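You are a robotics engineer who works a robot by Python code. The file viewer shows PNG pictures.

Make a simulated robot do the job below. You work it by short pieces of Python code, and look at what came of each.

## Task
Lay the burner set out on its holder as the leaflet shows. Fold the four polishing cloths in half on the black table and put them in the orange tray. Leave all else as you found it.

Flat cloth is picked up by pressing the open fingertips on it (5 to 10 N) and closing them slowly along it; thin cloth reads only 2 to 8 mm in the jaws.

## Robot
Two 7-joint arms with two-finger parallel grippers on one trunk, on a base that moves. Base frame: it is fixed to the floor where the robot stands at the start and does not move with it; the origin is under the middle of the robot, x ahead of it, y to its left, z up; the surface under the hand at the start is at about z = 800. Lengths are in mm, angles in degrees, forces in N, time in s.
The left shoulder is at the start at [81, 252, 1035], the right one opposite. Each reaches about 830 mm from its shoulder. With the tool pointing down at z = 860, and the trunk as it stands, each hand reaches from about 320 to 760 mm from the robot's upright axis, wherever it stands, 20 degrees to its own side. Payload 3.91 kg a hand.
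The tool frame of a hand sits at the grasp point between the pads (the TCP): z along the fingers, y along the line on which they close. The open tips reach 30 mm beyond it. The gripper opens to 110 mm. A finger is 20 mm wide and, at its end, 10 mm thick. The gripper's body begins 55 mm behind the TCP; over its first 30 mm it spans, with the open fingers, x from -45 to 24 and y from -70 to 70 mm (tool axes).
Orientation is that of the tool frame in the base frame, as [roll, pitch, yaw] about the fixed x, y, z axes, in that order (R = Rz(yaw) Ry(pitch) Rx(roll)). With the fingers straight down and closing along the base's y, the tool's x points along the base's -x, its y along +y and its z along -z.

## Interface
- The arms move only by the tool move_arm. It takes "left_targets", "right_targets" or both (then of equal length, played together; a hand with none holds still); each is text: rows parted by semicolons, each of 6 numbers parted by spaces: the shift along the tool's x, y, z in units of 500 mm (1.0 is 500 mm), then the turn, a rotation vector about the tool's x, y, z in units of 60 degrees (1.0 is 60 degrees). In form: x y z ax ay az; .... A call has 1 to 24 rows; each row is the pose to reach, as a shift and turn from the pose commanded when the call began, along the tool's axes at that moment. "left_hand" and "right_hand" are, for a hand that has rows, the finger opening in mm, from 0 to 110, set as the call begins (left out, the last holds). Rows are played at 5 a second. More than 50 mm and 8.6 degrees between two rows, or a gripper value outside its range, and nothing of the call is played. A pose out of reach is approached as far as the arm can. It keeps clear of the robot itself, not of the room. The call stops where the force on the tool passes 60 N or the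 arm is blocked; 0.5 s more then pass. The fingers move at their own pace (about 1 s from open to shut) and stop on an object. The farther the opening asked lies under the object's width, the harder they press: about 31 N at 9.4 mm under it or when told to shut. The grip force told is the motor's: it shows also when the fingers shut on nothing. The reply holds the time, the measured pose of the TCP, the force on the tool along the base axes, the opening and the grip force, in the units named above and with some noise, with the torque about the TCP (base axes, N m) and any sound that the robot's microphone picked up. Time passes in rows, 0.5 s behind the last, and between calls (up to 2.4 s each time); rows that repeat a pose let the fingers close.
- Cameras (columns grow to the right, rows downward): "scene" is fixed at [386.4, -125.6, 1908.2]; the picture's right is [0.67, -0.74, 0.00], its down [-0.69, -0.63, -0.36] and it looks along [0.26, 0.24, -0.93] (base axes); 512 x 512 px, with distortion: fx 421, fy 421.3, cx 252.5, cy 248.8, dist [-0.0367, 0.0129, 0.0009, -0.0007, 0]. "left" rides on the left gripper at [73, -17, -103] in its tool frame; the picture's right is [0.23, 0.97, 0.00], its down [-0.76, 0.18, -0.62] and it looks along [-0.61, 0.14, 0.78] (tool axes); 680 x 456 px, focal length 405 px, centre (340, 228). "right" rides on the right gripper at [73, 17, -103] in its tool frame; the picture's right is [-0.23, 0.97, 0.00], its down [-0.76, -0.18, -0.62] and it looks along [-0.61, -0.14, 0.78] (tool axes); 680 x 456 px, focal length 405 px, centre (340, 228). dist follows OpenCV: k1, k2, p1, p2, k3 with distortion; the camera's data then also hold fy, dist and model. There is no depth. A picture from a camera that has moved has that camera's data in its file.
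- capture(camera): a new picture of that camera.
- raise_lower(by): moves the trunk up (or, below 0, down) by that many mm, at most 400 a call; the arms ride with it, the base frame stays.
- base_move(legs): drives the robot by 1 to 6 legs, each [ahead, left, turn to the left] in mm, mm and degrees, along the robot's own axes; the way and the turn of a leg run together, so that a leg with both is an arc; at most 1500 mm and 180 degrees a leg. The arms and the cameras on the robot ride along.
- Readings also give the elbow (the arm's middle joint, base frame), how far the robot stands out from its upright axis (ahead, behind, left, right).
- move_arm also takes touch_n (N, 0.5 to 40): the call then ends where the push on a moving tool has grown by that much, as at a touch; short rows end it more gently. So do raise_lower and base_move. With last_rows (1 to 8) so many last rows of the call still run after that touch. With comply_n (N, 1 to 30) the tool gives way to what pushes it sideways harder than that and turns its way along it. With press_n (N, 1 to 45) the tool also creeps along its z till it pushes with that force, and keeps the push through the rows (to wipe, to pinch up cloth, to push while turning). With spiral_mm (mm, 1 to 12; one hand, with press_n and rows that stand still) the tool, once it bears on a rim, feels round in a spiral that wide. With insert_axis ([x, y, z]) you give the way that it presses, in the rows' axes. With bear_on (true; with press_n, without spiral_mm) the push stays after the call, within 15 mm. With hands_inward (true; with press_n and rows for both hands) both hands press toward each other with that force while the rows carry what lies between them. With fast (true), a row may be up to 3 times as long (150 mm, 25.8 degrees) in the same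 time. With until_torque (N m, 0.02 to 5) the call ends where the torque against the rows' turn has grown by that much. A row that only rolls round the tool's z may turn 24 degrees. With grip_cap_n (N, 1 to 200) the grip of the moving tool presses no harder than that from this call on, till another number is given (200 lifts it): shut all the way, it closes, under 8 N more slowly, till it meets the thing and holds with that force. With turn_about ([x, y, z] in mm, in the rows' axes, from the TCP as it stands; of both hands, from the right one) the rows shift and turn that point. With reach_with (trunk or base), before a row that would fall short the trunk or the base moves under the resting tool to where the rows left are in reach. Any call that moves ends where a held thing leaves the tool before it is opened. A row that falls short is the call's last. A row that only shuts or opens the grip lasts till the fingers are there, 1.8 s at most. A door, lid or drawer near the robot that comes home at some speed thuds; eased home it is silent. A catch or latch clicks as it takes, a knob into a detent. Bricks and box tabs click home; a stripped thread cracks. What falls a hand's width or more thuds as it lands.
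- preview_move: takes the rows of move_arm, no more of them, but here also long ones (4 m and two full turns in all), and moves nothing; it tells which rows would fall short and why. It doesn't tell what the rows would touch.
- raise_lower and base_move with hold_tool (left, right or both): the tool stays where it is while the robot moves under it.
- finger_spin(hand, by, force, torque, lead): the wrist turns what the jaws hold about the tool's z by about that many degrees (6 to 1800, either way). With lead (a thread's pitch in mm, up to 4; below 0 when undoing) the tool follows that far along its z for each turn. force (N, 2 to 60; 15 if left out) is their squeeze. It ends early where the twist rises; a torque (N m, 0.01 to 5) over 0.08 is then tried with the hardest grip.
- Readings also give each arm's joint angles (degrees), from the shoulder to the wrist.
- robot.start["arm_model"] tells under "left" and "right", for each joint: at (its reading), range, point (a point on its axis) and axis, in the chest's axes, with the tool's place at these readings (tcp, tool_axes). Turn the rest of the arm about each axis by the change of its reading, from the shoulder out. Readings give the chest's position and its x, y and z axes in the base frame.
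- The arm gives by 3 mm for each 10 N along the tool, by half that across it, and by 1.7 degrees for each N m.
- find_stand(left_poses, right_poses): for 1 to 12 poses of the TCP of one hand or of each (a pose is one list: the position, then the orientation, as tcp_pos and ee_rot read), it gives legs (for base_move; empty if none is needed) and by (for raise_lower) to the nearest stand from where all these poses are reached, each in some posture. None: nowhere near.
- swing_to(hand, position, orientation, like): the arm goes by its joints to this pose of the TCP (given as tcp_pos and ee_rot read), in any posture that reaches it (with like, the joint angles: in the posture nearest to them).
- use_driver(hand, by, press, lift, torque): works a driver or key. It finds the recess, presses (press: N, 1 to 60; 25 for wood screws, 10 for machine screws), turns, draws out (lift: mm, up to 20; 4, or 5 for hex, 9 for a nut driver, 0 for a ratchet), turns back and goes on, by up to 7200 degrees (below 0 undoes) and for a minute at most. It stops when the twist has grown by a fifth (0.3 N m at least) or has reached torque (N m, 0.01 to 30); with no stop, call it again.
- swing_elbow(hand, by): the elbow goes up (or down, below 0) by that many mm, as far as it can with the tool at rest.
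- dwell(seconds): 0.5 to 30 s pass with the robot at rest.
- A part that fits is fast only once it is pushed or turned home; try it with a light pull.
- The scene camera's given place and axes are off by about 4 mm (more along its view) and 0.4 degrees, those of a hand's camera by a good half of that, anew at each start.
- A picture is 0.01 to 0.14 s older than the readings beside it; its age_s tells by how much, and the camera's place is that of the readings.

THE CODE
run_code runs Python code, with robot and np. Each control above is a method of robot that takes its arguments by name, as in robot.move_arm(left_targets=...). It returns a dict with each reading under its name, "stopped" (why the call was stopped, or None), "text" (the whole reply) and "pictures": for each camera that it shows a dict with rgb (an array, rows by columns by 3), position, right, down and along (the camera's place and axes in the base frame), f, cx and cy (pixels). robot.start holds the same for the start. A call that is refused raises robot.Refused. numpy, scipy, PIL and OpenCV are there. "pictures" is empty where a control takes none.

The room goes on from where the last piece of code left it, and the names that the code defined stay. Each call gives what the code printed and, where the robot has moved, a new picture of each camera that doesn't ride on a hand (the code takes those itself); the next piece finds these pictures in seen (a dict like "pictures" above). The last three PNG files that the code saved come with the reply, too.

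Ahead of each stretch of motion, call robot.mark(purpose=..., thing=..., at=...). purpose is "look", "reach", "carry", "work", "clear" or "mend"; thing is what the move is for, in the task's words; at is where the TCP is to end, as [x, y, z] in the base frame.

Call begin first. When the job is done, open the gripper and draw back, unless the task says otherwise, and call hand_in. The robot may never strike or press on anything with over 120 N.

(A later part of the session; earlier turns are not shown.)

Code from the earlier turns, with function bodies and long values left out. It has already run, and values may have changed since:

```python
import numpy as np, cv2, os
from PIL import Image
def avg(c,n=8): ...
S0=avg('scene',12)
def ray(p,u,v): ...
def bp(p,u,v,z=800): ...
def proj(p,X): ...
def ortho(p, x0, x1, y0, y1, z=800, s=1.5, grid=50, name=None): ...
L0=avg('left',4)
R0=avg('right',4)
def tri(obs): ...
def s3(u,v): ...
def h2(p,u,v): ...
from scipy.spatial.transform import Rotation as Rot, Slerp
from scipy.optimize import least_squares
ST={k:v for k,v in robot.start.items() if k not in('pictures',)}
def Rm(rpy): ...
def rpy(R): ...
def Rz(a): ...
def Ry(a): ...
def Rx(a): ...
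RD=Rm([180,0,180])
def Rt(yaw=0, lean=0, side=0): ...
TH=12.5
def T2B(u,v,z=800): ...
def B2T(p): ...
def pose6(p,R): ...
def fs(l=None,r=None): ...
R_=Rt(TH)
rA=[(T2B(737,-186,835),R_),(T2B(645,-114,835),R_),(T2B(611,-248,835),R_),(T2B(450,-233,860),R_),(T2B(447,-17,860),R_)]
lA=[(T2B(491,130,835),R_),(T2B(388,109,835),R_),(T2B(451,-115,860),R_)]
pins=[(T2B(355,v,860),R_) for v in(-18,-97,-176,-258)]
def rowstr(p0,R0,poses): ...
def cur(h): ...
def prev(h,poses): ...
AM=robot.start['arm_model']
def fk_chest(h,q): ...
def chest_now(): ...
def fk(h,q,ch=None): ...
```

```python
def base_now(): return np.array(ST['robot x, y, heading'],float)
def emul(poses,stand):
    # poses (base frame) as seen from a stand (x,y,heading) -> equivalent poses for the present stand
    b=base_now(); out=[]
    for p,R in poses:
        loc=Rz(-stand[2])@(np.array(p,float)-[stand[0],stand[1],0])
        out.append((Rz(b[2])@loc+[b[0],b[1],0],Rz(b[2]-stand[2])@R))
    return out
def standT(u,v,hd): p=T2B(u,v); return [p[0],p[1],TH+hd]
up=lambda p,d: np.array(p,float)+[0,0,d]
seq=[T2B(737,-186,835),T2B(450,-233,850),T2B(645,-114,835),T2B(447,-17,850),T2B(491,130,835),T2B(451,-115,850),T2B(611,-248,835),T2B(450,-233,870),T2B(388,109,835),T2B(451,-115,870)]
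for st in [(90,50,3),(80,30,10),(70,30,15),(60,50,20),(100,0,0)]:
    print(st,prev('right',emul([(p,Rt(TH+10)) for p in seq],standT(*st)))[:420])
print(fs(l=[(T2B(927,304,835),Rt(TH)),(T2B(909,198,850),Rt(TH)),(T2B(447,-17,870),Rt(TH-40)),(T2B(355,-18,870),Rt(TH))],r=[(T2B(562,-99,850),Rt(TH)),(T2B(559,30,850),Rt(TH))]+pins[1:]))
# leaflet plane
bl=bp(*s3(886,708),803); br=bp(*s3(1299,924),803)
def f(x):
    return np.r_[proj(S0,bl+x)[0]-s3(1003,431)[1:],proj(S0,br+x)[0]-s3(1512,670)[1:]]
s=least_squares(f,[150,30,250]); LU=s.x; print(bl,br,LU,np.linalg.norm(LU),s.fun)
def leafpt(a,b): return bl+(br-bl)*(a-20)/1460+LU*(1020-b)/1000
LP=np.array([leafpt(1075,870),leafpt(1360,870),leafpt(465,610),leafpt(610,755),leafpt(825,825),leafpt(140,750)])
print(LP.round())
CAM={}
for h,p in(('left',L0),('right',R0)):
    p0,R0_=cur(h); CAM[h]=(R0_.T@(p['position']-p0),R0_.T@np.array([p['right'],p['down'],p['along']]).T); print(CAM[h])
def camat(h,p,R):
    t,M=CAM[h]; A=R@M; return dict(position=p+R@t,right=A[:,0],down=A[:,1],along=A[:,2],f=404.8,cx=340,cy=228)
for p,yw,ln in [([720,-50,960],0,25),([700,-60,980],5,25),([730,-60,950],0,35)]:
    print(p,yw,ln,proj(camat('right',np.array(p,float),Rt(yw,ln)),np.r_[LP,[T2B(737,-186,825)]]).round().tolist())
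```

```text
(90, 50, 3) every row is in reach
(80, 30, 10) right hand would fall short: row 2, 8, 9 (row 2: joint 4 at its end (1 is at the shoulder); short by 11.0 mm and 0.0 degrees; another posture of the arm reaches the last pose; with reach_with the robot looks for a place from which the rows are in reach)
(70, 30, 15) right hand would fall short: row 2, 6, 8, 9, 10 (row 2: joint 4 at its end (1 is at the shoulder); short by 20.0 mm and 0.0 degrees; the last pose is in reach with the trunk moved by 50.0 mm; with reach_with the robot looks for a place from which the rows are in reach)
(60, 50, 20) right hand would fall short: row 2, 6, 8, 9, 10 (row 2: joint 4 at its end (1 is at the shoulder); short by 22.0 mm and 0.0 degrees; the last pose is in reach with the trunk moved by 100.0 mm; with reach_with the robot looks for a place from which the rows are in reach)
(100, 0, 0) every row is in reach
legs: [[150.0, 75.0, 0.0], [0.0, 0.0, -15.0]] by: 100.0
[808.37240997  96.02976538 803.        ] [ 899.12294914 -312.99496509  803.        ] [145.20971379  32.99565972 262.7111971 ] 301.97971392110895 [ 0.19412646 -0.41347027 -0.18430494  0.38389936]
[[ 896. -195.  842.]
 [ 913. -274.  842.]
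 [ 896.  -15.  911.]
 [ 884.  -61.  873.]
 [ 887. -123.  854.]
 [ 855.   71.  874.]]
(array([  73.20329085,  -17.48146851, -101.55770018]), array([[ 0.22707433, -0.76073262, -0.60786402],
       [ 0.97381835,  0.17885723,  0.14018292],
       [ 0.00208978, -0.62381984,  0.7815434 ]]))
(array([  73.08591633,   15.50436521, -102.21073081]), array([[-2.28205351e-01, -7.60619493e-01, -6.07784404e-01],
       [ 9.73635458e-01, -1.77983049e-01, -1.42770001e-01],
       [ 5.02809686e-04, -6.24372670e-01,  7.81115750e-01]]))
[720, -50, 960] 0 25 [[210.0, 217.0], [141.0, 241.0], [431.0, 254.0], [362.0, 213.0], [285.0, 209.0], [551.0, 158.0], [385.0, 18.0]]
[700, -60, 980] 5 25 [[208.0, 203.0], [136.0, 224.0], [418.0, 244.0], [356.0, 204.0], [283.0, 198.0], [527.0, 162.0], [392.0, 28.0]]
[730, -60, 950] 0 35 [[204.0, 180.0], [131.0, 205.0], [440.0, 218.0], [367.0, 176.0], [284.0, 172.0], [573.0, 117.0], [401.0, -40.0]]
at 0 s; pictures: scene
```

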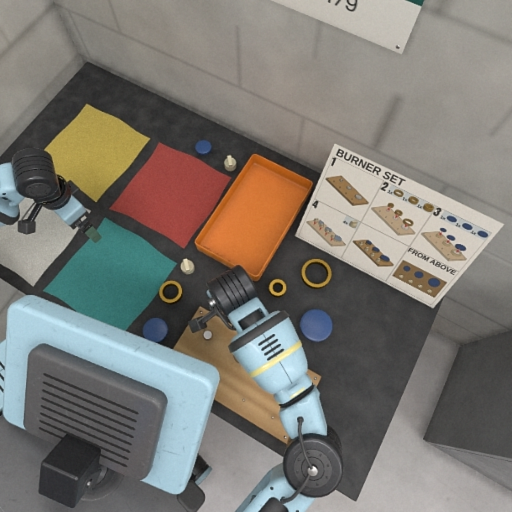

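```python
def upd(r,show=True,hs=('left','right')):
    for k,v in r.items():
        if k not in('pictures','text'): ST[k]=v
    if show:
        s='t=%s stopped=%s'%(r.get('t'),r.get('stopped'))
        for h in hs:
            if h+'_tcp_pos' in r: s+='\n  %s p=%s rot=%s F=%s M=%s w=%s g=%s q=%s'%(h,r[h+'_tcp_pos'],r[h+'_ee_rot'],r[h+'_force'],r[h+'_moment'],r[h+'_width'],r[h+'_grip_force'],np.round(r[h+'_joint angles']).astype(int).tolist())
        known=('t:','left_','right_','trunk travel','robot x','stands out','chest ')
        ex=[l for l in r['text'].split('\n') if not l.startswith(known)]
        print(s,ex if ex else '')
    return r
def ang(Ra,Rb): return np.degrees(np.linalg.norm(Rot.from_matrix(Ra.T@Rb).as_rotvec()))
def dense(start,wps,rad=40):
    P=[np.array(start[0],float)]+[np.array(w[0],float) for w in wps]; Rs=[start[1]]+[w[1] for w in wps]
    def at(i,t):
        return P[i]+(P[i+1]-P[i])*t, Rs[i]@Rot.from_rotvec(Rot.from_matrix(Rs[i].T@Rs[i+1]).as_rotvec()*t).as_matrix()
    n=len(P)-1; L=[max(np.linalg.norm(P[i+1]-P[i]),1e-6) for i in range(n)]
    rr=[0]+[min(rad,L[i]*.45,L[i+1]*.45) for i in range(n-1)]+[0]
    out=[]
    for i in range(n):
        a=rr[i]/L[i]; b=1-rr[i+1]/L[i]
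        for t in np.linspace(a,b,30): out.append(at(i,t))
        if i<n-1:
            pa,Ra=at(i,b); pb,Rb=at(i+1,rr[i+1]/L[i+1])
            va=Rot.from_matrix(Rs[i+1].T@Ra).as_rotvec(); vb=Rot.from_matrix(Rs[i+1].T@Rb).as_rotvec()
            for t in np.linspace(0,1,14)[1:-1]:
                out.append(((1-t)**2*pa+2*t*(1-t)*P[i+1]+t*t*pb, Rs[i+1]@Rot.from_rotvec((1-t)**2*va+t*t*vb).as_matrix()))
    return out
def cost(D,step,astep):
    return np.r_[0,np.cumsum([max(np.linalg.norm(D[i+1][0]-D[i][0])/step,ang(D[i][1],D[i+1][1])/astep)+1e-9 for i in range(len(D)-1)])]
def profile(n,ease=True):
    w=np.ones(n)
    if ease and n>=3: w[0]=.6; w[-1]=.4
    if ease and n>=5: w[-2]=.75
    return np.cumsum(w)/w.sum(), w.sum()
def sample(D,c,n,ease=True):
    fr,_=profile(n,ease); out=[]
    for s in fr*c[-1]:
        i=min(np.searchsorted(c,s,side='right')-1,len(D)-2); t=np.clip((s-c[i])/(c[i+1]-c[i]),0,1)
        out.append((D[i][0]+(D[i+1][0]-D[i][0])*t, D[i][1]@Rot.from_rotvec(Rot.from_matrix(D[i][1].T@D[i+1][1]).as_rotvec()*t).as_matrix()))
    return out
def plan(W,step=46,astep=8,rad=40,ease=True,nmin=1):
    Ds={h:dense(cur(h),w,rad) for h,w in W.items()}; cs={h:cost(D,step,astep) for h,D in Ds.items()}
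    need=max(c[-1] for c in cs.values()); n=nmin
    while profile(n,ease)[1]<need: n+=1
    return {h:sample(Ds[h],cs[h],n,ease) for h in W}
def play(PL,hands=None,show=True,**kw):
    a={h+'_targets':rowstr(*cur(h),PL[h]) for h in PL}
    for h,w in (hands or {}).items(): a[h+'_hand']=float(w)
    return upd(robot.move_arm(**a,**kw),show,tuple(PL))
def pv(PL): return robot.preview_move(**{h+'_targets':rowstr(*cur(h),PL[h]) for h in PL})['text']
def go(h,wps,w=None,step=46,astep=8,rad=40,ease=True,hold=0,nmin=1,check=True,**kw):
    PL=plan({h:wps},step,astep,rad,ease,nmin); PL[h]+= [PL[h][-1]]*hold
    if check:
        t=pv(PL)
        if 'every row' not in t: print('NOT MOVED:',t); raise RuntimeError(t)
    return play(PL,None if w is None else {h:w},**kw)
def mark(pu,th,at): robot.mark(purpose=pu,thing=th,at=[float(round(x,1)) for x in at])
def snap(c,name=None,n=3,scale=2):
    rs=[robot.capture(camera=c) for _ in range(n)]
    ims=[r['pictures'][c] for r in rs]; p=dict(ims[-1]); p['rgb']=np.mean([i['rgb'].astype(float) for i in ims],0).round().astype(np.uint8)
    for k in('position','right','down','along'): p[k]=np.mean([i[k] for i in ims],0)
    if c!='scene': p['tcp']=cur(c)
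    if name: Image.fromarray(p['rgb']).resize((p['rgb'].shape[1]*scale,p['rgb'].shape[0]*scale),Image.LANCZOS).save(name)
    return p
def drive(st,**kw):
    b=base_now(); d=Rz(-b[2])@[st[0]-b[0],st[1]-b[1],0]
    r=upd(robot.base_move(legs=[[float(d[0]),float(d[1]),float(st[2]-b[2])]],**kw)); print('base',base_now(),B2T(base_now()[:2]),'chest',ST['chest position'],'out',ST['stands out']); return r
st1=standT(90,25,0)
print(prev('right',emul([(p,Rt(TH+10)) for p in seq],st1)))
mark('reach','large burner ring',[580,175,1002])
drive(st1)
R1=snap('right','r1.png')
```

```text
every row is in reach
t=1.5 stopped=None
  left p=[386.4, 561.5, 1052.0] rot=[-179.7, -0.4, -167.7] F=[0.3, 0.1, -0.5] M=[-0.01, 0.04, 0.0] w=110.0 g=0.0 q=[23, 114, 30, 106, 119, -100, 28]
  right p=[568.0, 183.5, 1002.0] rot=[-179.6, 0.0, -167.9] F=[0.1, 0.2, -0.1] M=[-0.01, 0.01, 0.0] w=110.0 g=0.1 q=[142, 6, -87, 79, -73, 98, -105] 
base [76.8 47.7 12.5] [85.3 29.9  0. ] chest [140.8, 63.3, 1045.6] out [550.0, 320.0, 630.0, 320.0]
at 2 s; pictures: scene, r1.png
```

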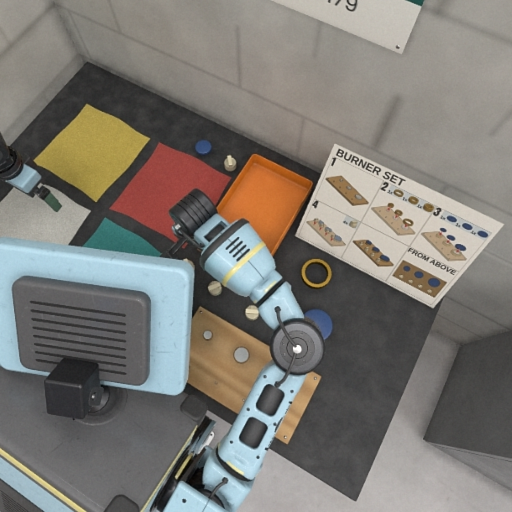

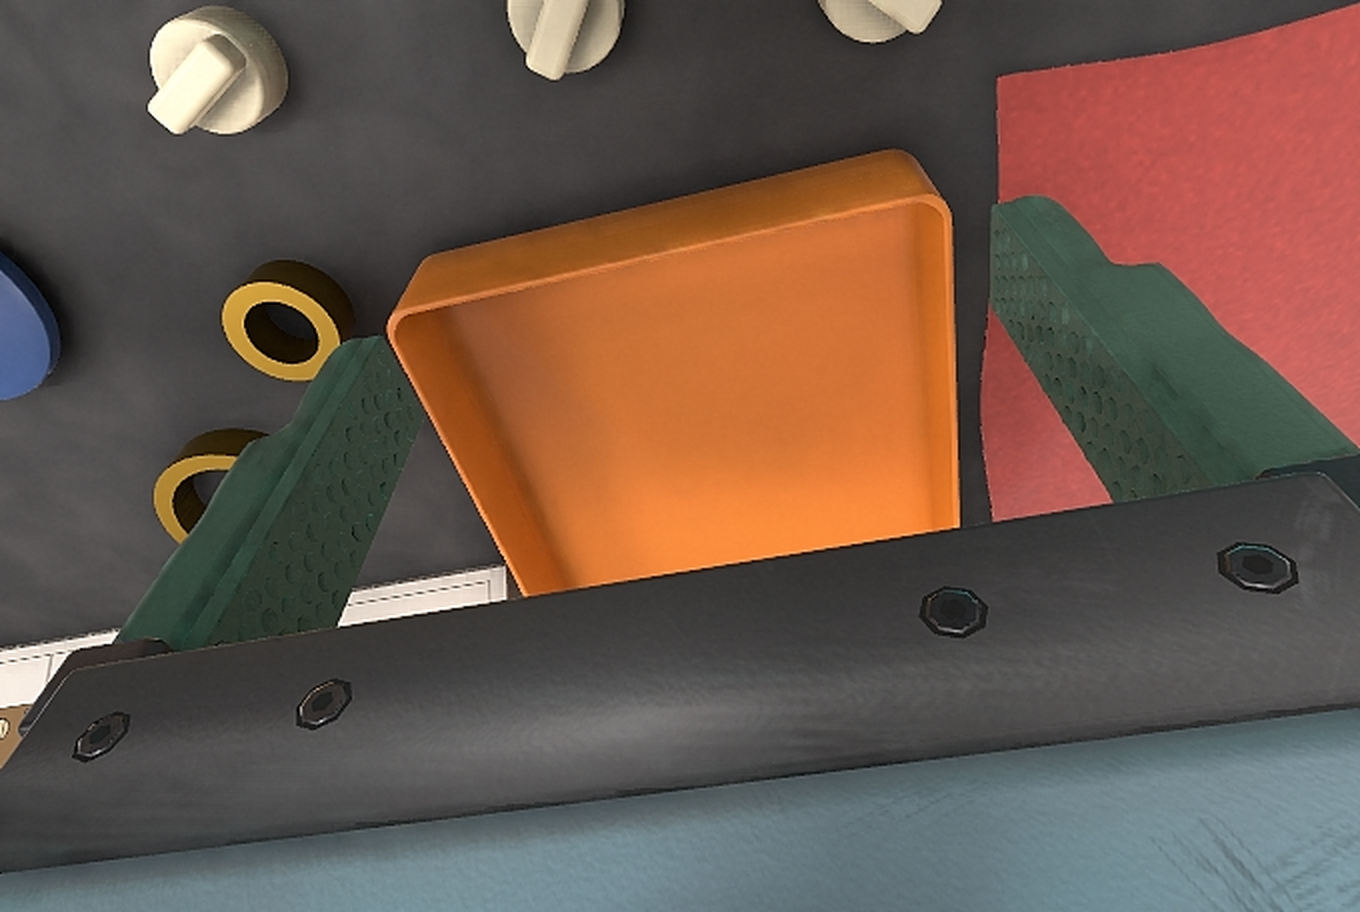

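```python
print('small ring top',tri([h2(R0,747,439),h2(R1,282,331)]))
print('knobA corner',tri([h2(R0,703,292),h2(R1,180,133)]))
print('knobB corner',tri([h2(R0,1052,178),h2(R1,556,79)]))
print('tray corner',tri([h2(R0,893,415),h2(R1,394,320)]))
print('red corner',tri([s3(553,745),h2(R1,998,76)]), bp(*h2(R1,998,76),801))
S1=snap('scene',n=6)
def vis(p,R,pts):
    uv=proj(camat('right',np.array(p,float),R),pts)*2
    polys=[np.array([[0,770],[70,650],[120,640],[300,400],[350,335],[385,335],[425,405],[340,630],[1115,503],[988,315],[992,203],[1035,193],[1110,260],[1170,265],[1360,455],[1360,912],[0,912]],np.float32)]
    return [(int(u),int(v),int(-cv2.pointPolygonTest(polys[0],(float(u),float(v)),True))) for u,v in uv]
pts=np.r_[LP,[T2B(737,-186,825)]]
for p,yw,ln in [([735,-15,975],0,12),([735,-25,975],-5,15),([740,-25,960],-8,20),([750,-22,950],-10,20),([745,-22,990],-10,8)]:
    print(p,yw,ln,vis(p,Rt(yw,ln),pts))
```

```text
small ring top (array([654. ,  18. , 819.1]), [0.2, 0.2])
knobA corner (array([572.8,  15.9, 831.5]), [0.0, 0.0])
knobB corner (array([559.5, 140.8, 828.4]), [0.4, 0.4])
tray corner (array([632.3,  77.6, 849.6]), [0.6, 0.6])
red corner (array([560.8, 282.9, 838.6]), [5.7, 5.7]) [567.42899259 290.51611871 801.        ]
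[735, -15, 975] 0 12 [(355, 508, -28), (220, 558, -31), (776, 578, -19), (642, 495, 83), (497, 490, 97), (1003, 381, 24), (657, 106, 348)]
[735, -25, 975] -5 15 [(417, 492, 24), (294, 546, -72), (838, 540, 7), (698, 464, 105), (553, 466, 126), (1066, 326, -58), (690, 68, 329)]
[740, -25, 960] -8 20 [(427, 478, 28), (309, 534, -62), (859, 525, 19), (711, 447, 119), (563, 451, 139), (1101, 294, -35), (682, 33, 352)]
[750, -22, 950] -10 20 [(424, 493, 30), (308, 550, -57), (866, 538, 4), (710, 458, 109), (559, 464, 128), (1119, 290, -29), (662, 24, 375)]
[745, -22, 990] -10 8 [(458, 525, 73), (344, 587, -10), (865, 540, 3), (723, 475, 90), (585, 489, 98), (1081, 304, -53), (687, 81, 328)]
at 2 s; pictures: none, as the robot has not moved
```

```python
pL=np.array([742,-25,970.]); RL=Rt(-10,13)
print(vis(pL,RL,pts))
mark('reach','large burner ring',pL)
go('right',[(pL,RL)])
R2=snap('right',n=5)
Image.fromarray(R2['rgb'][::-1,::-1]).resize((1360,912),Image.LANCZOS).save('r2.png')
a=np.array([[20,560],[1480,560],[1480,1020],[20,1020]],np.float32)
uv=proj(R2,[leafpt(*x) for x in a]).astype(np.float32)
w=cv2.warpPerspective(R2['rgb'],cv2.getPerspectiveTransform(uv,(a-np.float32([0,540]))*1.1),(1650,600),flags=cv2.INTER_LANCZOS4)
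Image.fromarray(w).save('leaf2.png')
```

```text
[(455, 519, 68), (340, 579, -17), (879, 549, -8), (730, 477, 87), (586, 487, 100), (1110, 309, -49), (693, 69, 326)]
t=3.6 stopped=None
  right p=[742.3, -25.1, 969.5] rot=[-179.9, 13.0, 170.3] F=[-0.2, 0.2, 0.0] M=[-0.03, -0.04, 0.01] w=110.0 g=0.1 q=[140, 32, -95, 80, -89, 92, -111] ["right joints allow a turn about the tool's z of: [280.0, -60.0]"]
at 4 s; pictures: scene, r2.png, leaf2.png
```

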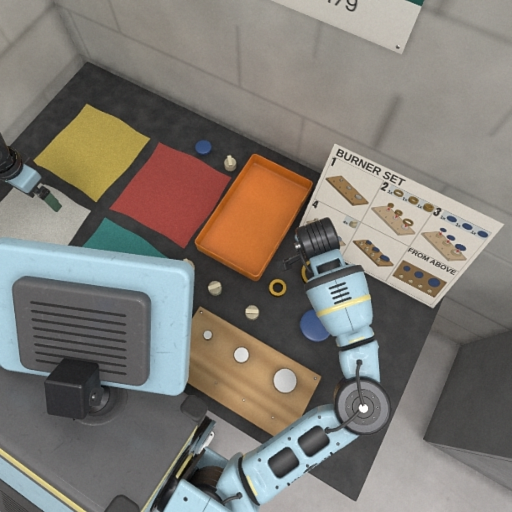

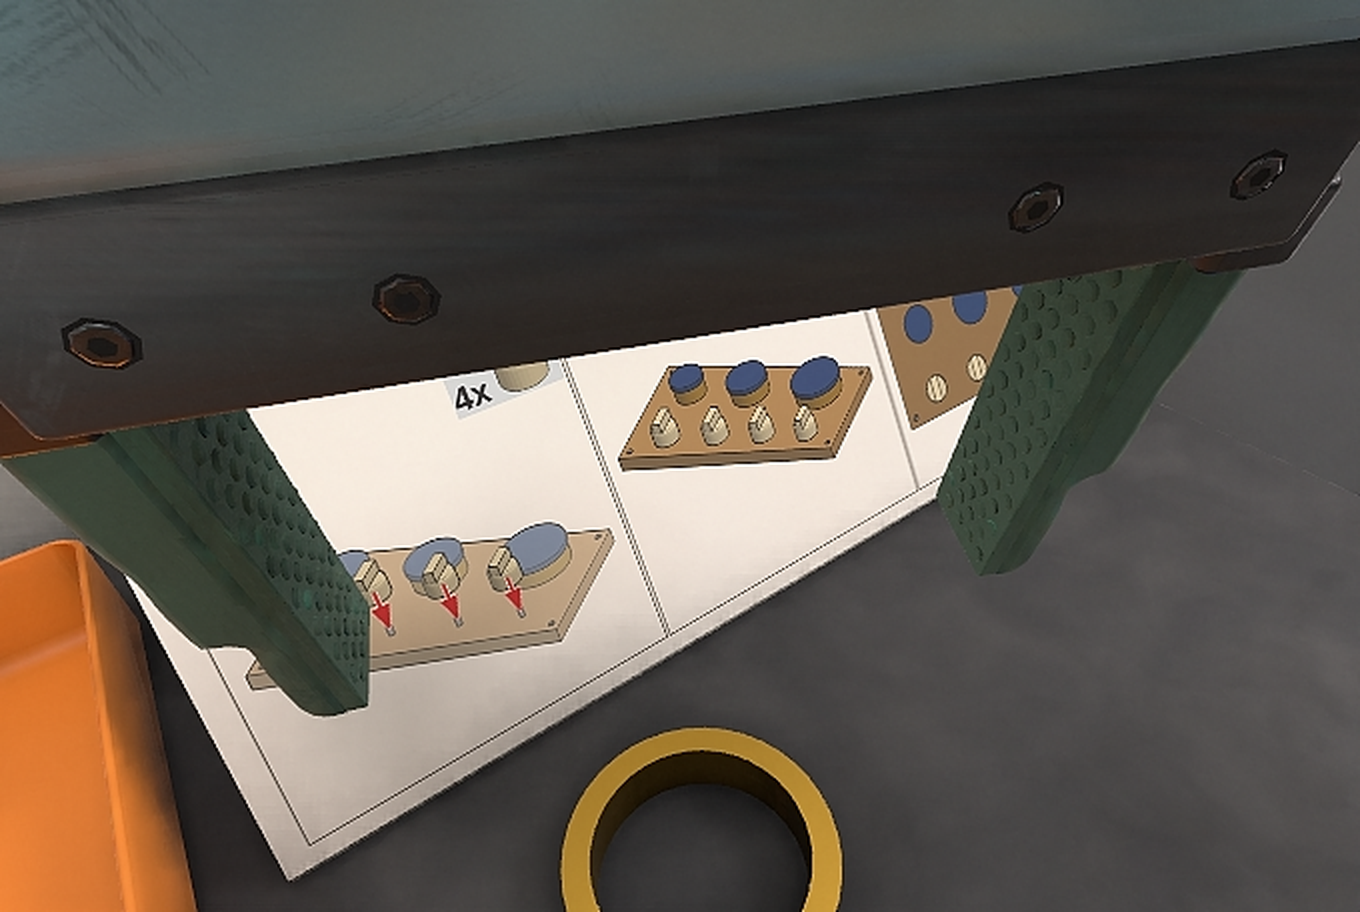

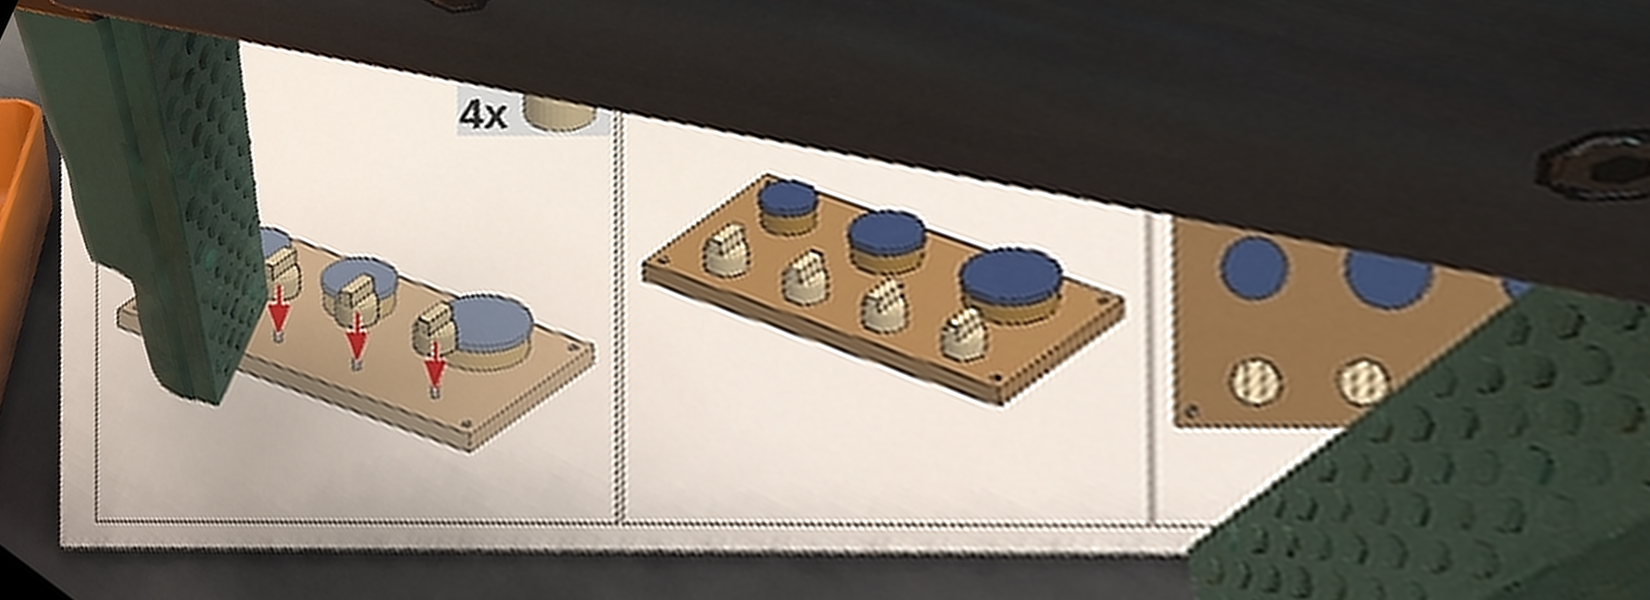

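```python
from scipy.ndimage import map_coordinates, gaussian_filter1d
def circ(c,r,a): return np.stack([c[0]+r*np.cos(a),c[1]+r*np.sin(a),np.full_like(a,c[2])],1)
def chan(p,kind):
    im=p['rgb'].astype(float)
    return {'gray':im.mean(2),'gold':im[...,0]+im[...,1]-im[...,2],'blue':im[...,2]-im[...,0],'b':im[...,2],'r':im[...,0]}[kind]
def edges(p,c,r,kind='gray',sign=-1,win=5,arange=(0,360),n=90,thr=6):
    # sign -1: channel falls going outward
    I=chan(p,kind); a=np.radians(np.linspace(*arange,n,endpoint=False)); uv=proj(p,circ(c,r,a)); 
    t=proj(p,circ(c,r,a+.01))-uv; nn=np.stack([t[:,1],-t[:,0]],1); nn/=np.linalg.norm(nn,axis=1)[:,None]
    o=proj(p,circ(c,r+.5,a))-uv; nn*=np.sign((nn*o).sum(1))[:,None]
    s=np.arange(-win,win+.01,.2); out=[]
    for q,d in zip(uv,nn):
        if not(3<q[0]<I.shape[1]-4 and 3<q[1]<I.shape[0]-4): continue
        P=q+s[:,None]*d; v=map_coordinates(I,[P[:,1],P[:,0]],order=1,mode='nearest'); g=sign*gaussian_filter1d(v,3,order=1)*5
        i=g.argmax()
        if g[i]>thr and 1<i<len(s)-2: out.append(P[i])
    return np.array(out).reshape(-1,2)
def bpa(p,uv,z): return np.array([bp(p,u,v,z) for u,v in uv])
def fitc(views,c,r,fix_z=True,fix_r=False,it=3,win=6,**kw):
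    c=np.array(c,float)
    for k in range(it):
        E=[(p,edges(p,c,r,win=win if k==0 else min(win,3),**kw)) for p in views]
        RAY=[(np.array(p['position']),np.array([ray(p,u,v)[1] for u,v in e])) for p,e in E if len(e)]
        def f(x):
            z=c[2] if fix_z else x[2]; rr=r if fix_r else x[3]
            return np.concatenate([np.linalg.norm((o+d*((z-o[2])/d[:,2])[:,None])[:,:2]-x[:2],axis=1)-rr for o,d in RAY])
        s=least_squares(f,np.r_[c,r],loss='cauchy',f_scale=.4); c=np.array([s.x[0],s.x[1],c[2] if fix_z else s.x[2]]); r=r if fix_r else s.x[3]
    return c.round(2),round(r,2),len(s.fun),round(float(np.median(abs(s.fun))),2)
def draw(p,cs,name,scale=2,pts=None,crop=None):
    im=cv2.resize(p['rgb'],None,fx=scale,fy=scale,interpolation=cv2.INTER_CUBIC)
    for c,r in cs:
        for u,v in proj(p,circ(c,r,np.linspace(0,6.283,48))): cv2.circle(im,(int((u+.5)*scale),int((v+.5)*scale)),1,(255,0,0),-1)
    if pts is not None:
        for u,v in proj(p,pts): cv2.drawMarker(im,(int((u+.5)*scale),int((v+.5)*scale)),(255,0,255),0,10,1)
    if crop: im=im[crop[1]*scale:crop[3]*scale,crop[0]*scale:crop[2]*scale]
    Image.fromarray(im).save(name)
print('small out',fitc([R0,R1],[654,18,819],23,fix_z=False,kind='gold',thr=25))
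print('small in',fitc([R0,R1],[654,18,819],14,fix_z=False,kind='gold',sign=1,thr=25))
c=bp(R2,(1360-702)/2,(912-862)/2,819); print(c)
for z in (817,819,821):
    print('large',z,fitc([R2],[c[0],c[1],z],41,kind='gold',thr=25,win=10),fitc([R2],[c[0],c[1],z],32,kind='gold',sign=1,thr=25,win=10),fitc([R1],[c[0],c[1],z],41,kind='gold',thr=25,fix_r=True))
S2=snap('scene',n=6)
print('scene large',fitc([S0],[760,-22,819],41,kind='gold',win=2.5),'small',fitc([S2],[655,28,819],23,kind='gold',win=2.5),'med',fitc([S0],[452,233,819],31,kind='gold',win=2.5))
for nm,uv,r in(('s',(207.3,335),12),('m',(241,354.5),20),('l',(285,380),30)):
    print(nm,fitc([S2],bp(S2,*uv,825),r,kind='b',win=2.5))
print('R0 large boss',[fitc([R0],bp(R0,82,80,z),30,kind='b',win=8) for z in(820,825,830)])
_=ortho(S2,280,620,-260,200,815,3,name='o.png')
```

```text
small out (array([654.69,  17.6 , 819.35]), np.float64(22.6), 172, 0.19)
small in (array([654.75,  17.64, 819.37]), np.float64(14.3), 180, 0.18)
[753.2288959  -30.46990035 819.        ]
large 817 (array([756.69, -31.87, 817.  ]), np.float64(40.25), 55, 0.01) (array([756.69, -31.77, 817.  ]), np.float64(32.02), 59, 0.09) (array([759.84, -36.66, 817.  ]), 41, 33, 0.04)
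large 819 (array([755.8 , -31.55, 819.  ]), np.float64(39.91), 55, 0.01) (array([755.8 , -31.45, 819.  ]), np.float64(31.75), 59, 0.0) (array([758.21, -34.89, 819.  ]), 41, 33, 0.02)
large 821 (array([754.91, -31.23, 821.  ]), np.float64(39.57), 55, 0.02) (array([754.91, -31.12, 821.  ]), np.float64(31.48), 59, 0.02) (array([756.64, -33.12, 821.  ]), 41, 32, 0.17)
scene large (array([758.68, -19.35, 819.  ]), np.float64(40.47), 90, 0.26) small (array([656.95,  31.66, 819.  ]), np.float64(22.87), 90, 0.24) med (array([455.42, 235.06, 819.  ]), np.float64(30.37), 90, 0.22)
s (array([440.15,  80.22, 825.  ]), np.float64(10.29), 90, 0.23)
m (array([461.92, -17.28, 825.  ]), np.float64(17.89), 90, 0.19)
l (array([ 488.89, -139.54,  825.  ]), np.float64(27.89), 90, 0.24)
R0 large boss [(array([ 487.36, -158.78,  820.  ]), np.float64(29.07), 90, 0.12), (array([ 486.44, -155.24,  825.  ]), np.float64(28.56), 90, 0.12), (array([ 485.52, -151.7 ,  830.  ]), np.float64(28.05), 90, 0.12)]
at 4 s; pictures: o.png
```

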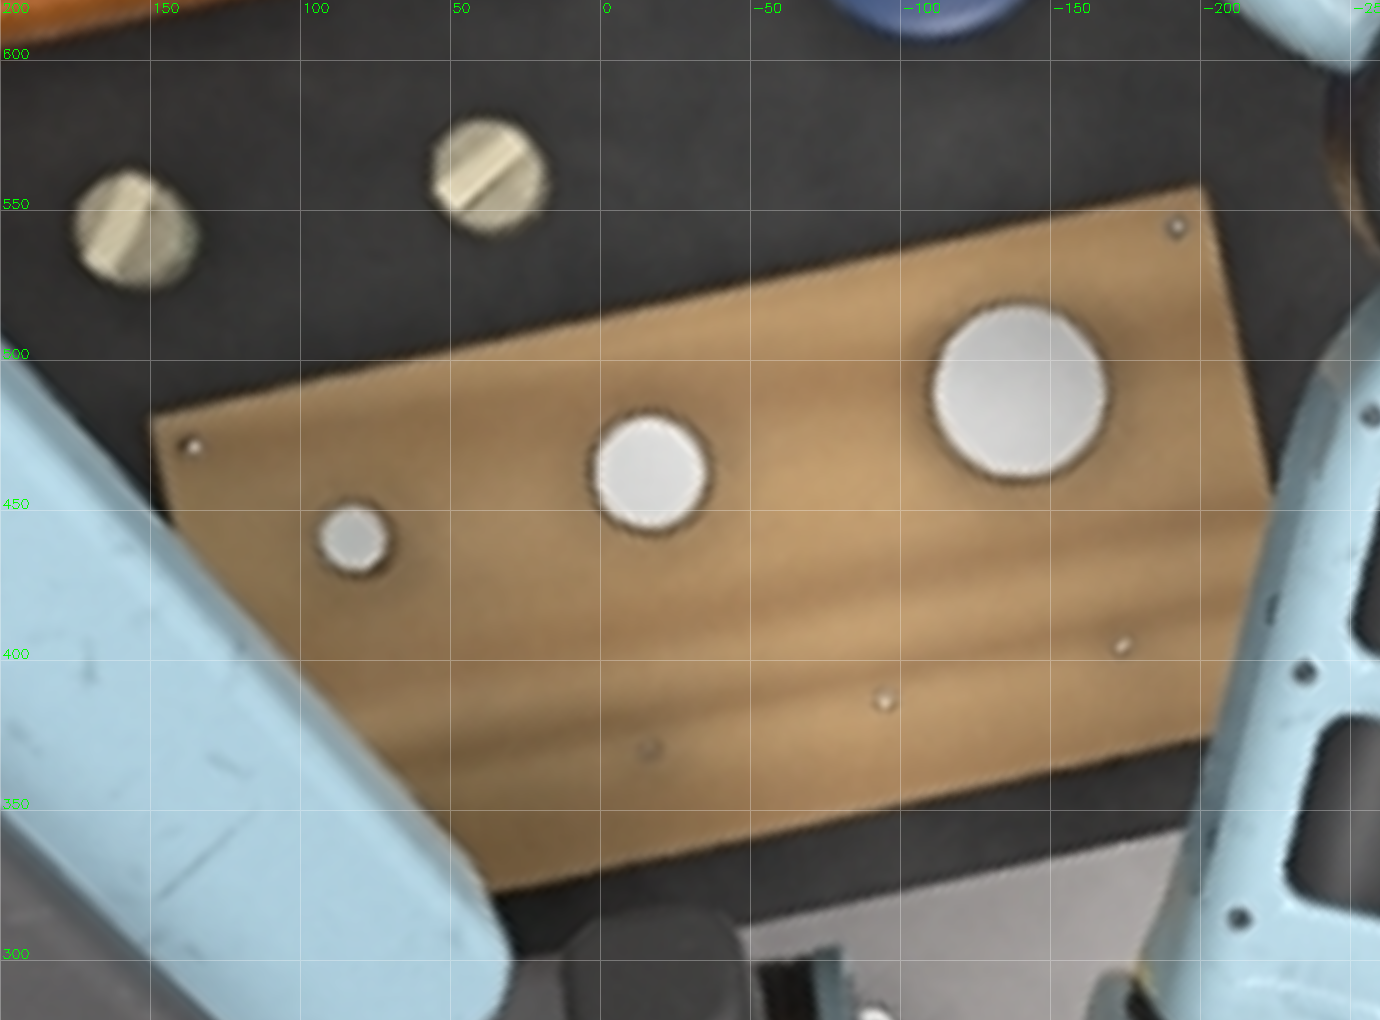

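```python
def fitz(p,c,r,z0,**kw):
    z=z0
    for k in range(3):
        e=edges(p,[c[0],c[1],z],r,**kw)
        s=least_squares(lambda x:np.linalg.norm(bpa(p,e,x[0])[:,:2]-c[:2],axis=1)-r,[z],loss='cauchy',f_scale=.4); z=s.x[0]
    return round(z,2),len(e),round(float(np.median(abs(s.fun))),2)
print(fitz(R2,np.array([755.6,-31.4]),31.7,800,kind='b',sign=-1,arange=(-50,30),n=30,thr=2))
print(fitz(R0,np.array([654.7,17.6]),22.6,800,kind='b',sign=1,arange=(130,230),n=30,thr=2))
print(fitz(R1,np.array([654.7,17.6]),22.6,800,kind='b',sign=1,arange=(90,180),n=30,thr=2))
print('large cap', [fitc([R0],bp(R0,226,235,z),41,kind='blue',win=8,arange=(-60,120)) for z in(808,812,816)], fitc([S0],[650,-110,812],41,kind='blue',win=2.5))
draw(R0,[([654.7,17.6,800],22.6),([654.7,17.6,819.4],22.6)],'d.png',scale=5,crop=(160,160,440,300))
```

```text
(np.float64(799.39), 30, 0.0)
(np.float64(799.38), 30, 0.01)
(np.float64(799.74), 30, 0.0)
large cap [(array([ 650.97, -126.67,  808.  ]), np.float64(43.15), 90, 0.02), (array([ 648.06, -124.39,  812.  ]), np.float64(42.58), 90, 0.01), (array([ 645.16, -122.12,  816.  ]), np.float64(41.98), 90, 0.01)] (array([ 649.77, -109.  ,  812.  ]), np.float64(42.23), 90, 0.24)
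at 4 s; pictures: d.png
```

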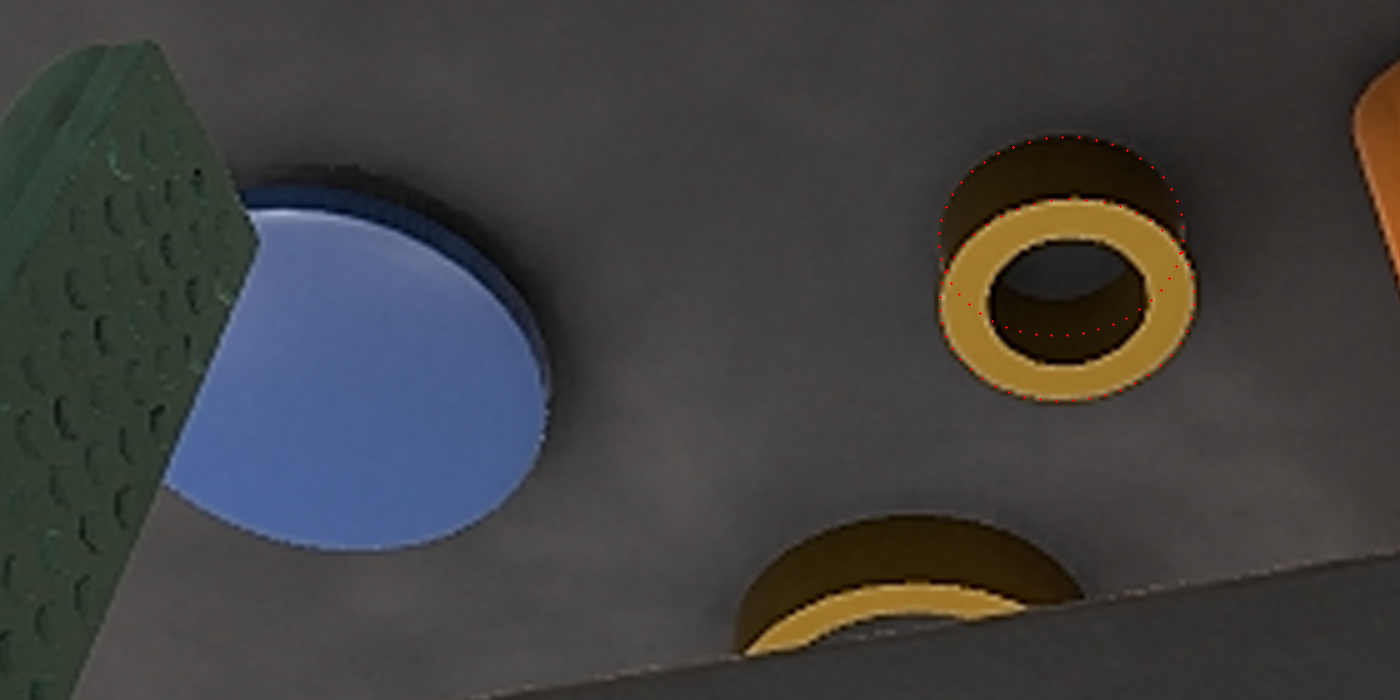

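```python
ZT=799.5
Rg=Rt(0)
g=np.array([755.7,-31.6,834])
mark('reach','large burner ring',g)
go('right',[(up(g,45),Rg),(g,Rg)],w=104,rad=25)
R3=snap('right','r3.png')
print(fitc([R3],[755.7,-31.6,819.4],40,kind='gold',thr=25,win=10),fitc([R3,R2],[755.7,-31.6,819.4],31.7,fix_z=False,kind='gold',sign=1,thr=25,win=10))
```

```text
t=4.7 stopped=None
  right p=[755.2, -32.5, 834.2] rot=[180.0, -0.2, 179.7] F=[0.2, -2.0, -0.4] M=[-0.03, -0.02, 0.01] w=104.2 g=1.3 q=[126, 30, -96, 68, -86, 86, -129] ["right joints allow a turn about the tool's z of: [300.0, -40.0]"]
(array([772.49, -49.22, 819.4 ]), np.float64(40.66), 30, 0.1) (array([756.56, -31.73, 817.29]), np.float64(31.99), 61, 0.1)
at 5 s; pictures: scene, r3.png
```

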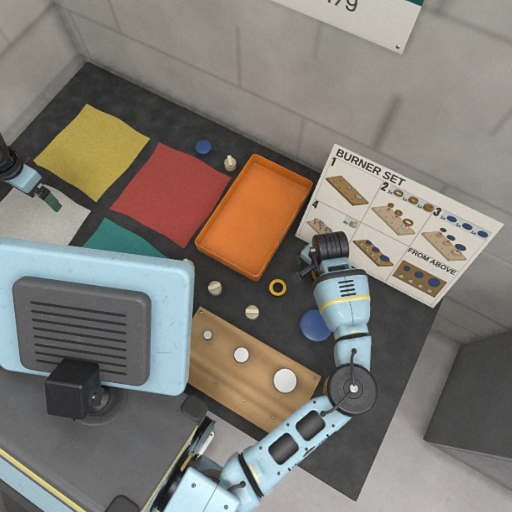

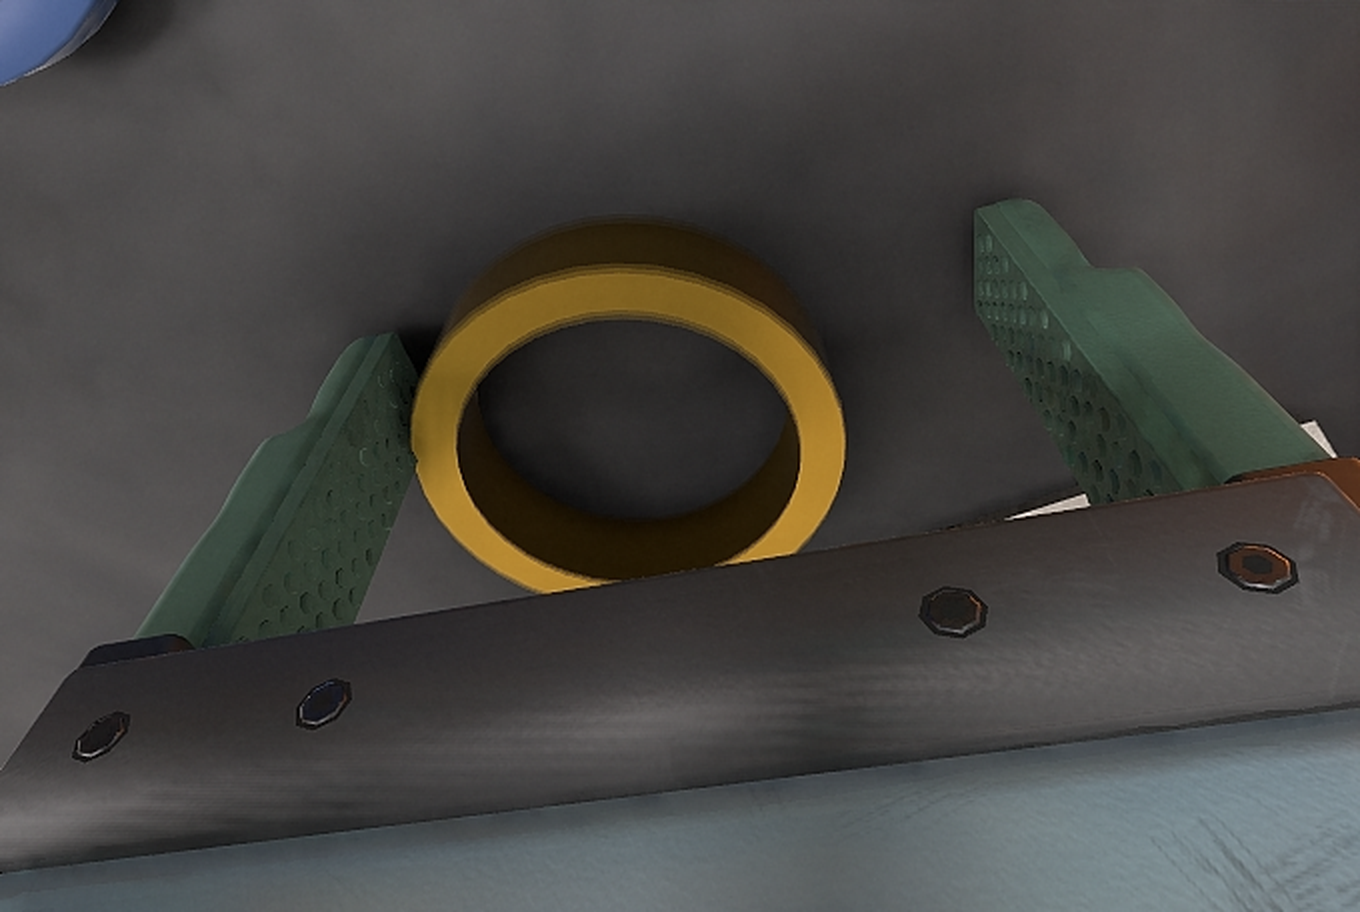

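```python
for i in range(3):
    r=robot.capture(camera='right'); p=r['pictures']['right']
    print(r['t'],r['right_tcp_pos'],r['right_ee_rot'],r['right_force'],r['right_width'],p['position'],p['age_s'])
upd(r,False)
R3=snap('right',None)
c=bp(R3,315,220,819.4); print(c)
fo=fitc([R3],c,40,kind='gold',thr=25,win=12); fi=fitc([R3],c,31.7,kind='gold',sign=1,thr=25,win=12); print(fo,fi)
draw(R3,[([755.7,-31.6,819.4],40),(fo[0],fo[1])],'r3.png')
S3=snap('scene',n=4)
Image.fromarray(np.hstack([S0['rgb'][225:315,270:360],S2['rgb'][225:315,270:360],S3['rgb'][225:315,270:360]])).resize((1620,540),Image.LANCZOS).save('c.png')
```

```text
Traceback (most recent call last):
  File "code13", line 4, in <module>
    print(r['t'],r['right_tcp_pos'],r['right_ee_rot'],r['right_force'],r['right_width'],p['position'],p['age_s'])
          ~^^^^^
KeyError: 't'
at 5 s; pictures: none, as the robot has not moved
```

```python
print(r.keys(), r['text'])
R3b=snap('right',None)
print(R3['position'],R3b['position'],camat('right',*cur('right'))['position'],R3b['along'],camat('right',*cur('right'))['along'])
c=bp(R3b,315,220,819.4); print(c)
fo=fitc([R3b],c,40,kind='gold',thr=25,win=12); fi=fitc([R3b],c,31.7,kind='gold',sign=1,thr=25,win=12); print(fo,fi)
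draw(R3b,[([755.7,-31.6,819.4],40),(fo[0],fo[1])],'r3.png')
S3=snap('scene',n=4)
Image.fromarray(np.hstack([S0['rgb'][225:315,270:360],S2['rgb'][225:315,270:360],S3['rgb'][225:315,270:360]])).resize((1620,540),Image.LANCZOS).save('c.png')
```

```text
dict_keys(['stopped', 'text', 'taken', 'pictures']) taken
[682.63333333 -16.76666667 936.56666667] [682.5 -16.3 936.3] [682.55348821 -16.61504254 936.66522557] [ 0.605  -0.147  -0.7826] [ 0.60429827 -0.14593609 -0.78323255]
[767.15524272 -46.22855877 819.4       ]
(array([785.78, -52.79, 819.4 ]), np.float64(40.0), 59, 0.08) (array([785.74, -52.76, 819.4 ]), np.float64(31.85), 61, 0.09)
at 5 s; pictures: r3.png, c.png
```

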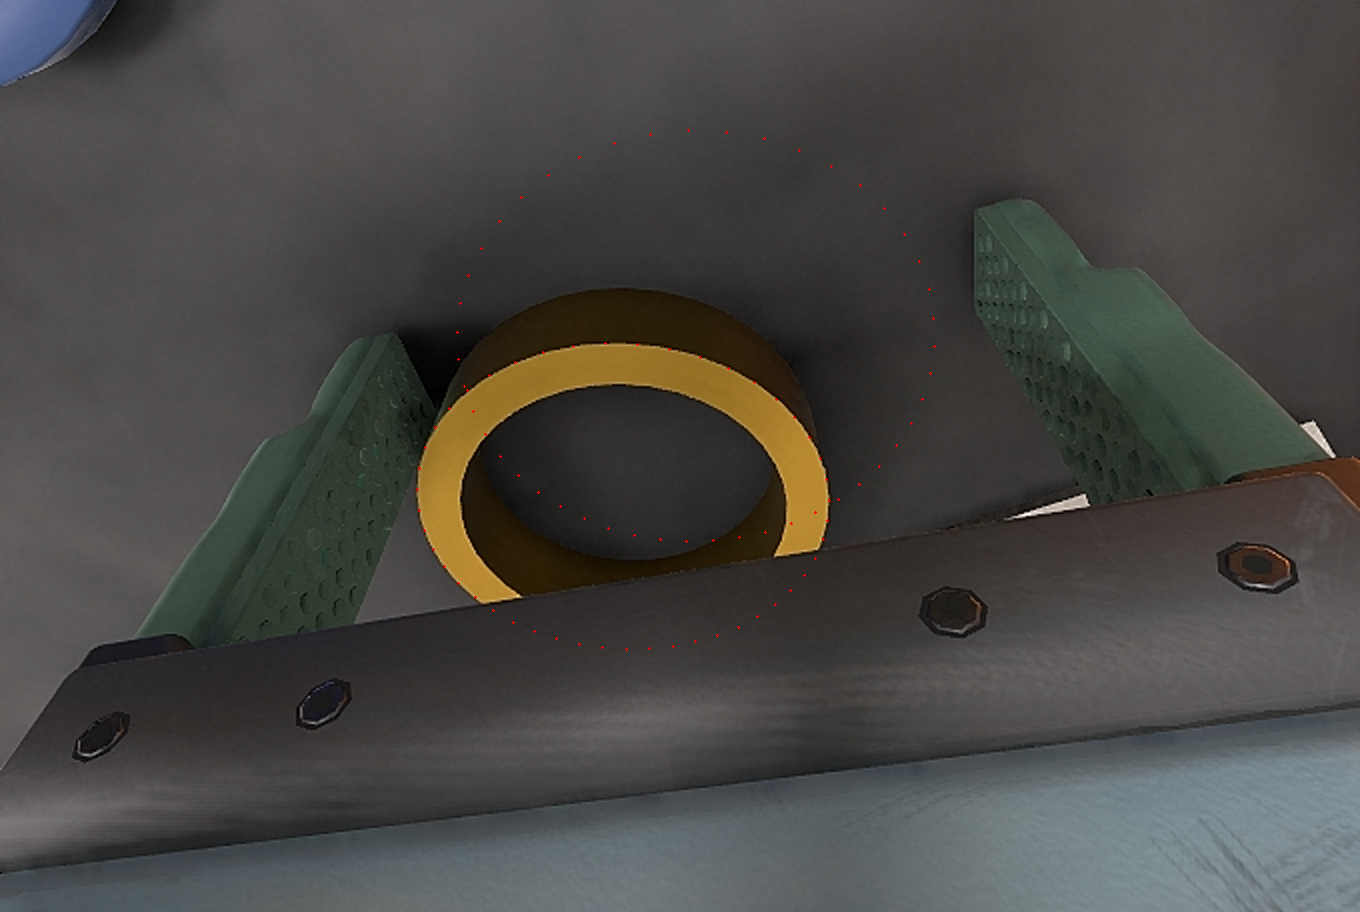

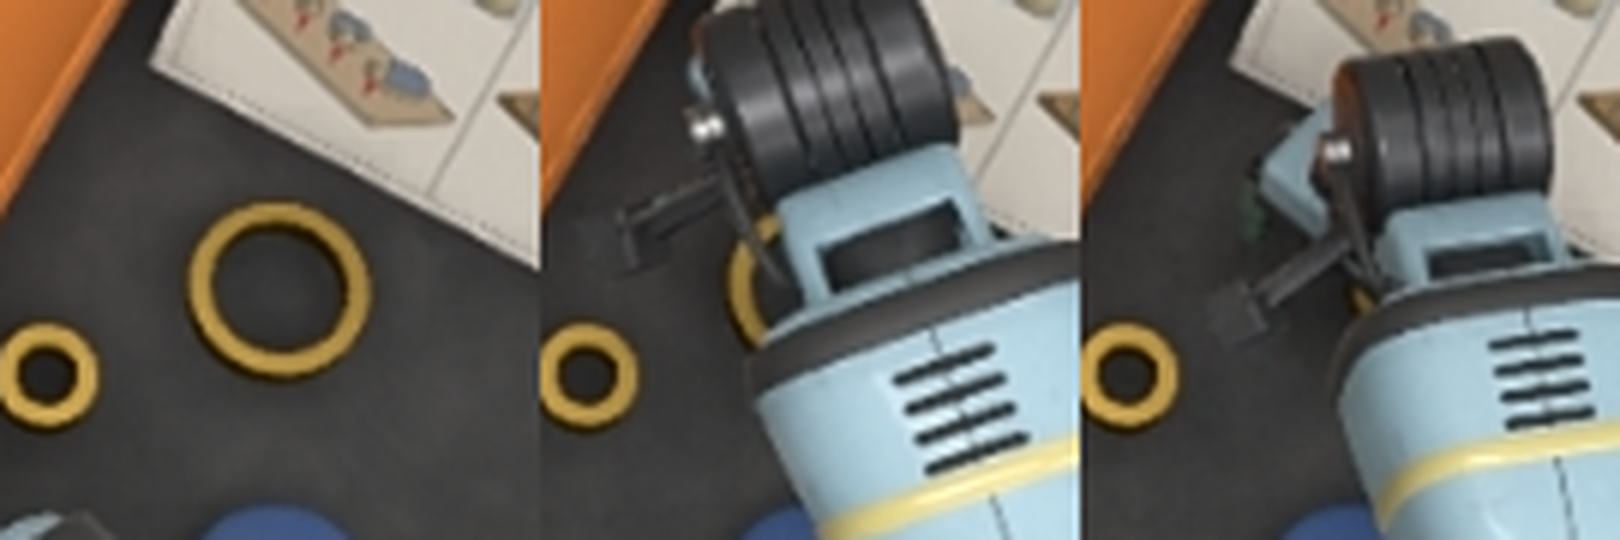

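```python
R3b=snap('right',None); fo=fitc([R3b],fo[0],40,kind='gold',thr=25,win=12); print(fo)
g=np.array([fo[0][0],fo[0][1],834.])
mark('mend','large burner ring',g)
go('right',[([760,-47,834.5],Rg),(g,Rg)],w=110,rad=12,step=22)
R4=snap('right',None,n=1)
fo=fitc([R4],[g[0],g[1],819.4],40,kind='gold',thr=25,win=12); print(fo)
draw(R4,[(fo[0],fo[1])],'r3.png')
```

```text
(array([785.76, -52.78, 819.4 ]), np.float64(39.99), 59, 0.08)
t=6.2 stopped=None
  right p=[785.7, -51.7, 834.6] rot=[179.7, 0.1, -179.8] F=[-0.2, 0.0, 0.0] M=[0.0, -0.03, 0.0] w=110.0 g=0.1 q=[125, 28, -95, 58, -86, 87, -137] ["right joints allow a turn about the tool's z of: [310.0, -30.0]"]
(array([786.1, -52.3, 819.4]), np.float64(40.06), 90, 0.1)
at 6 s; pictures: scene, r3.png
```

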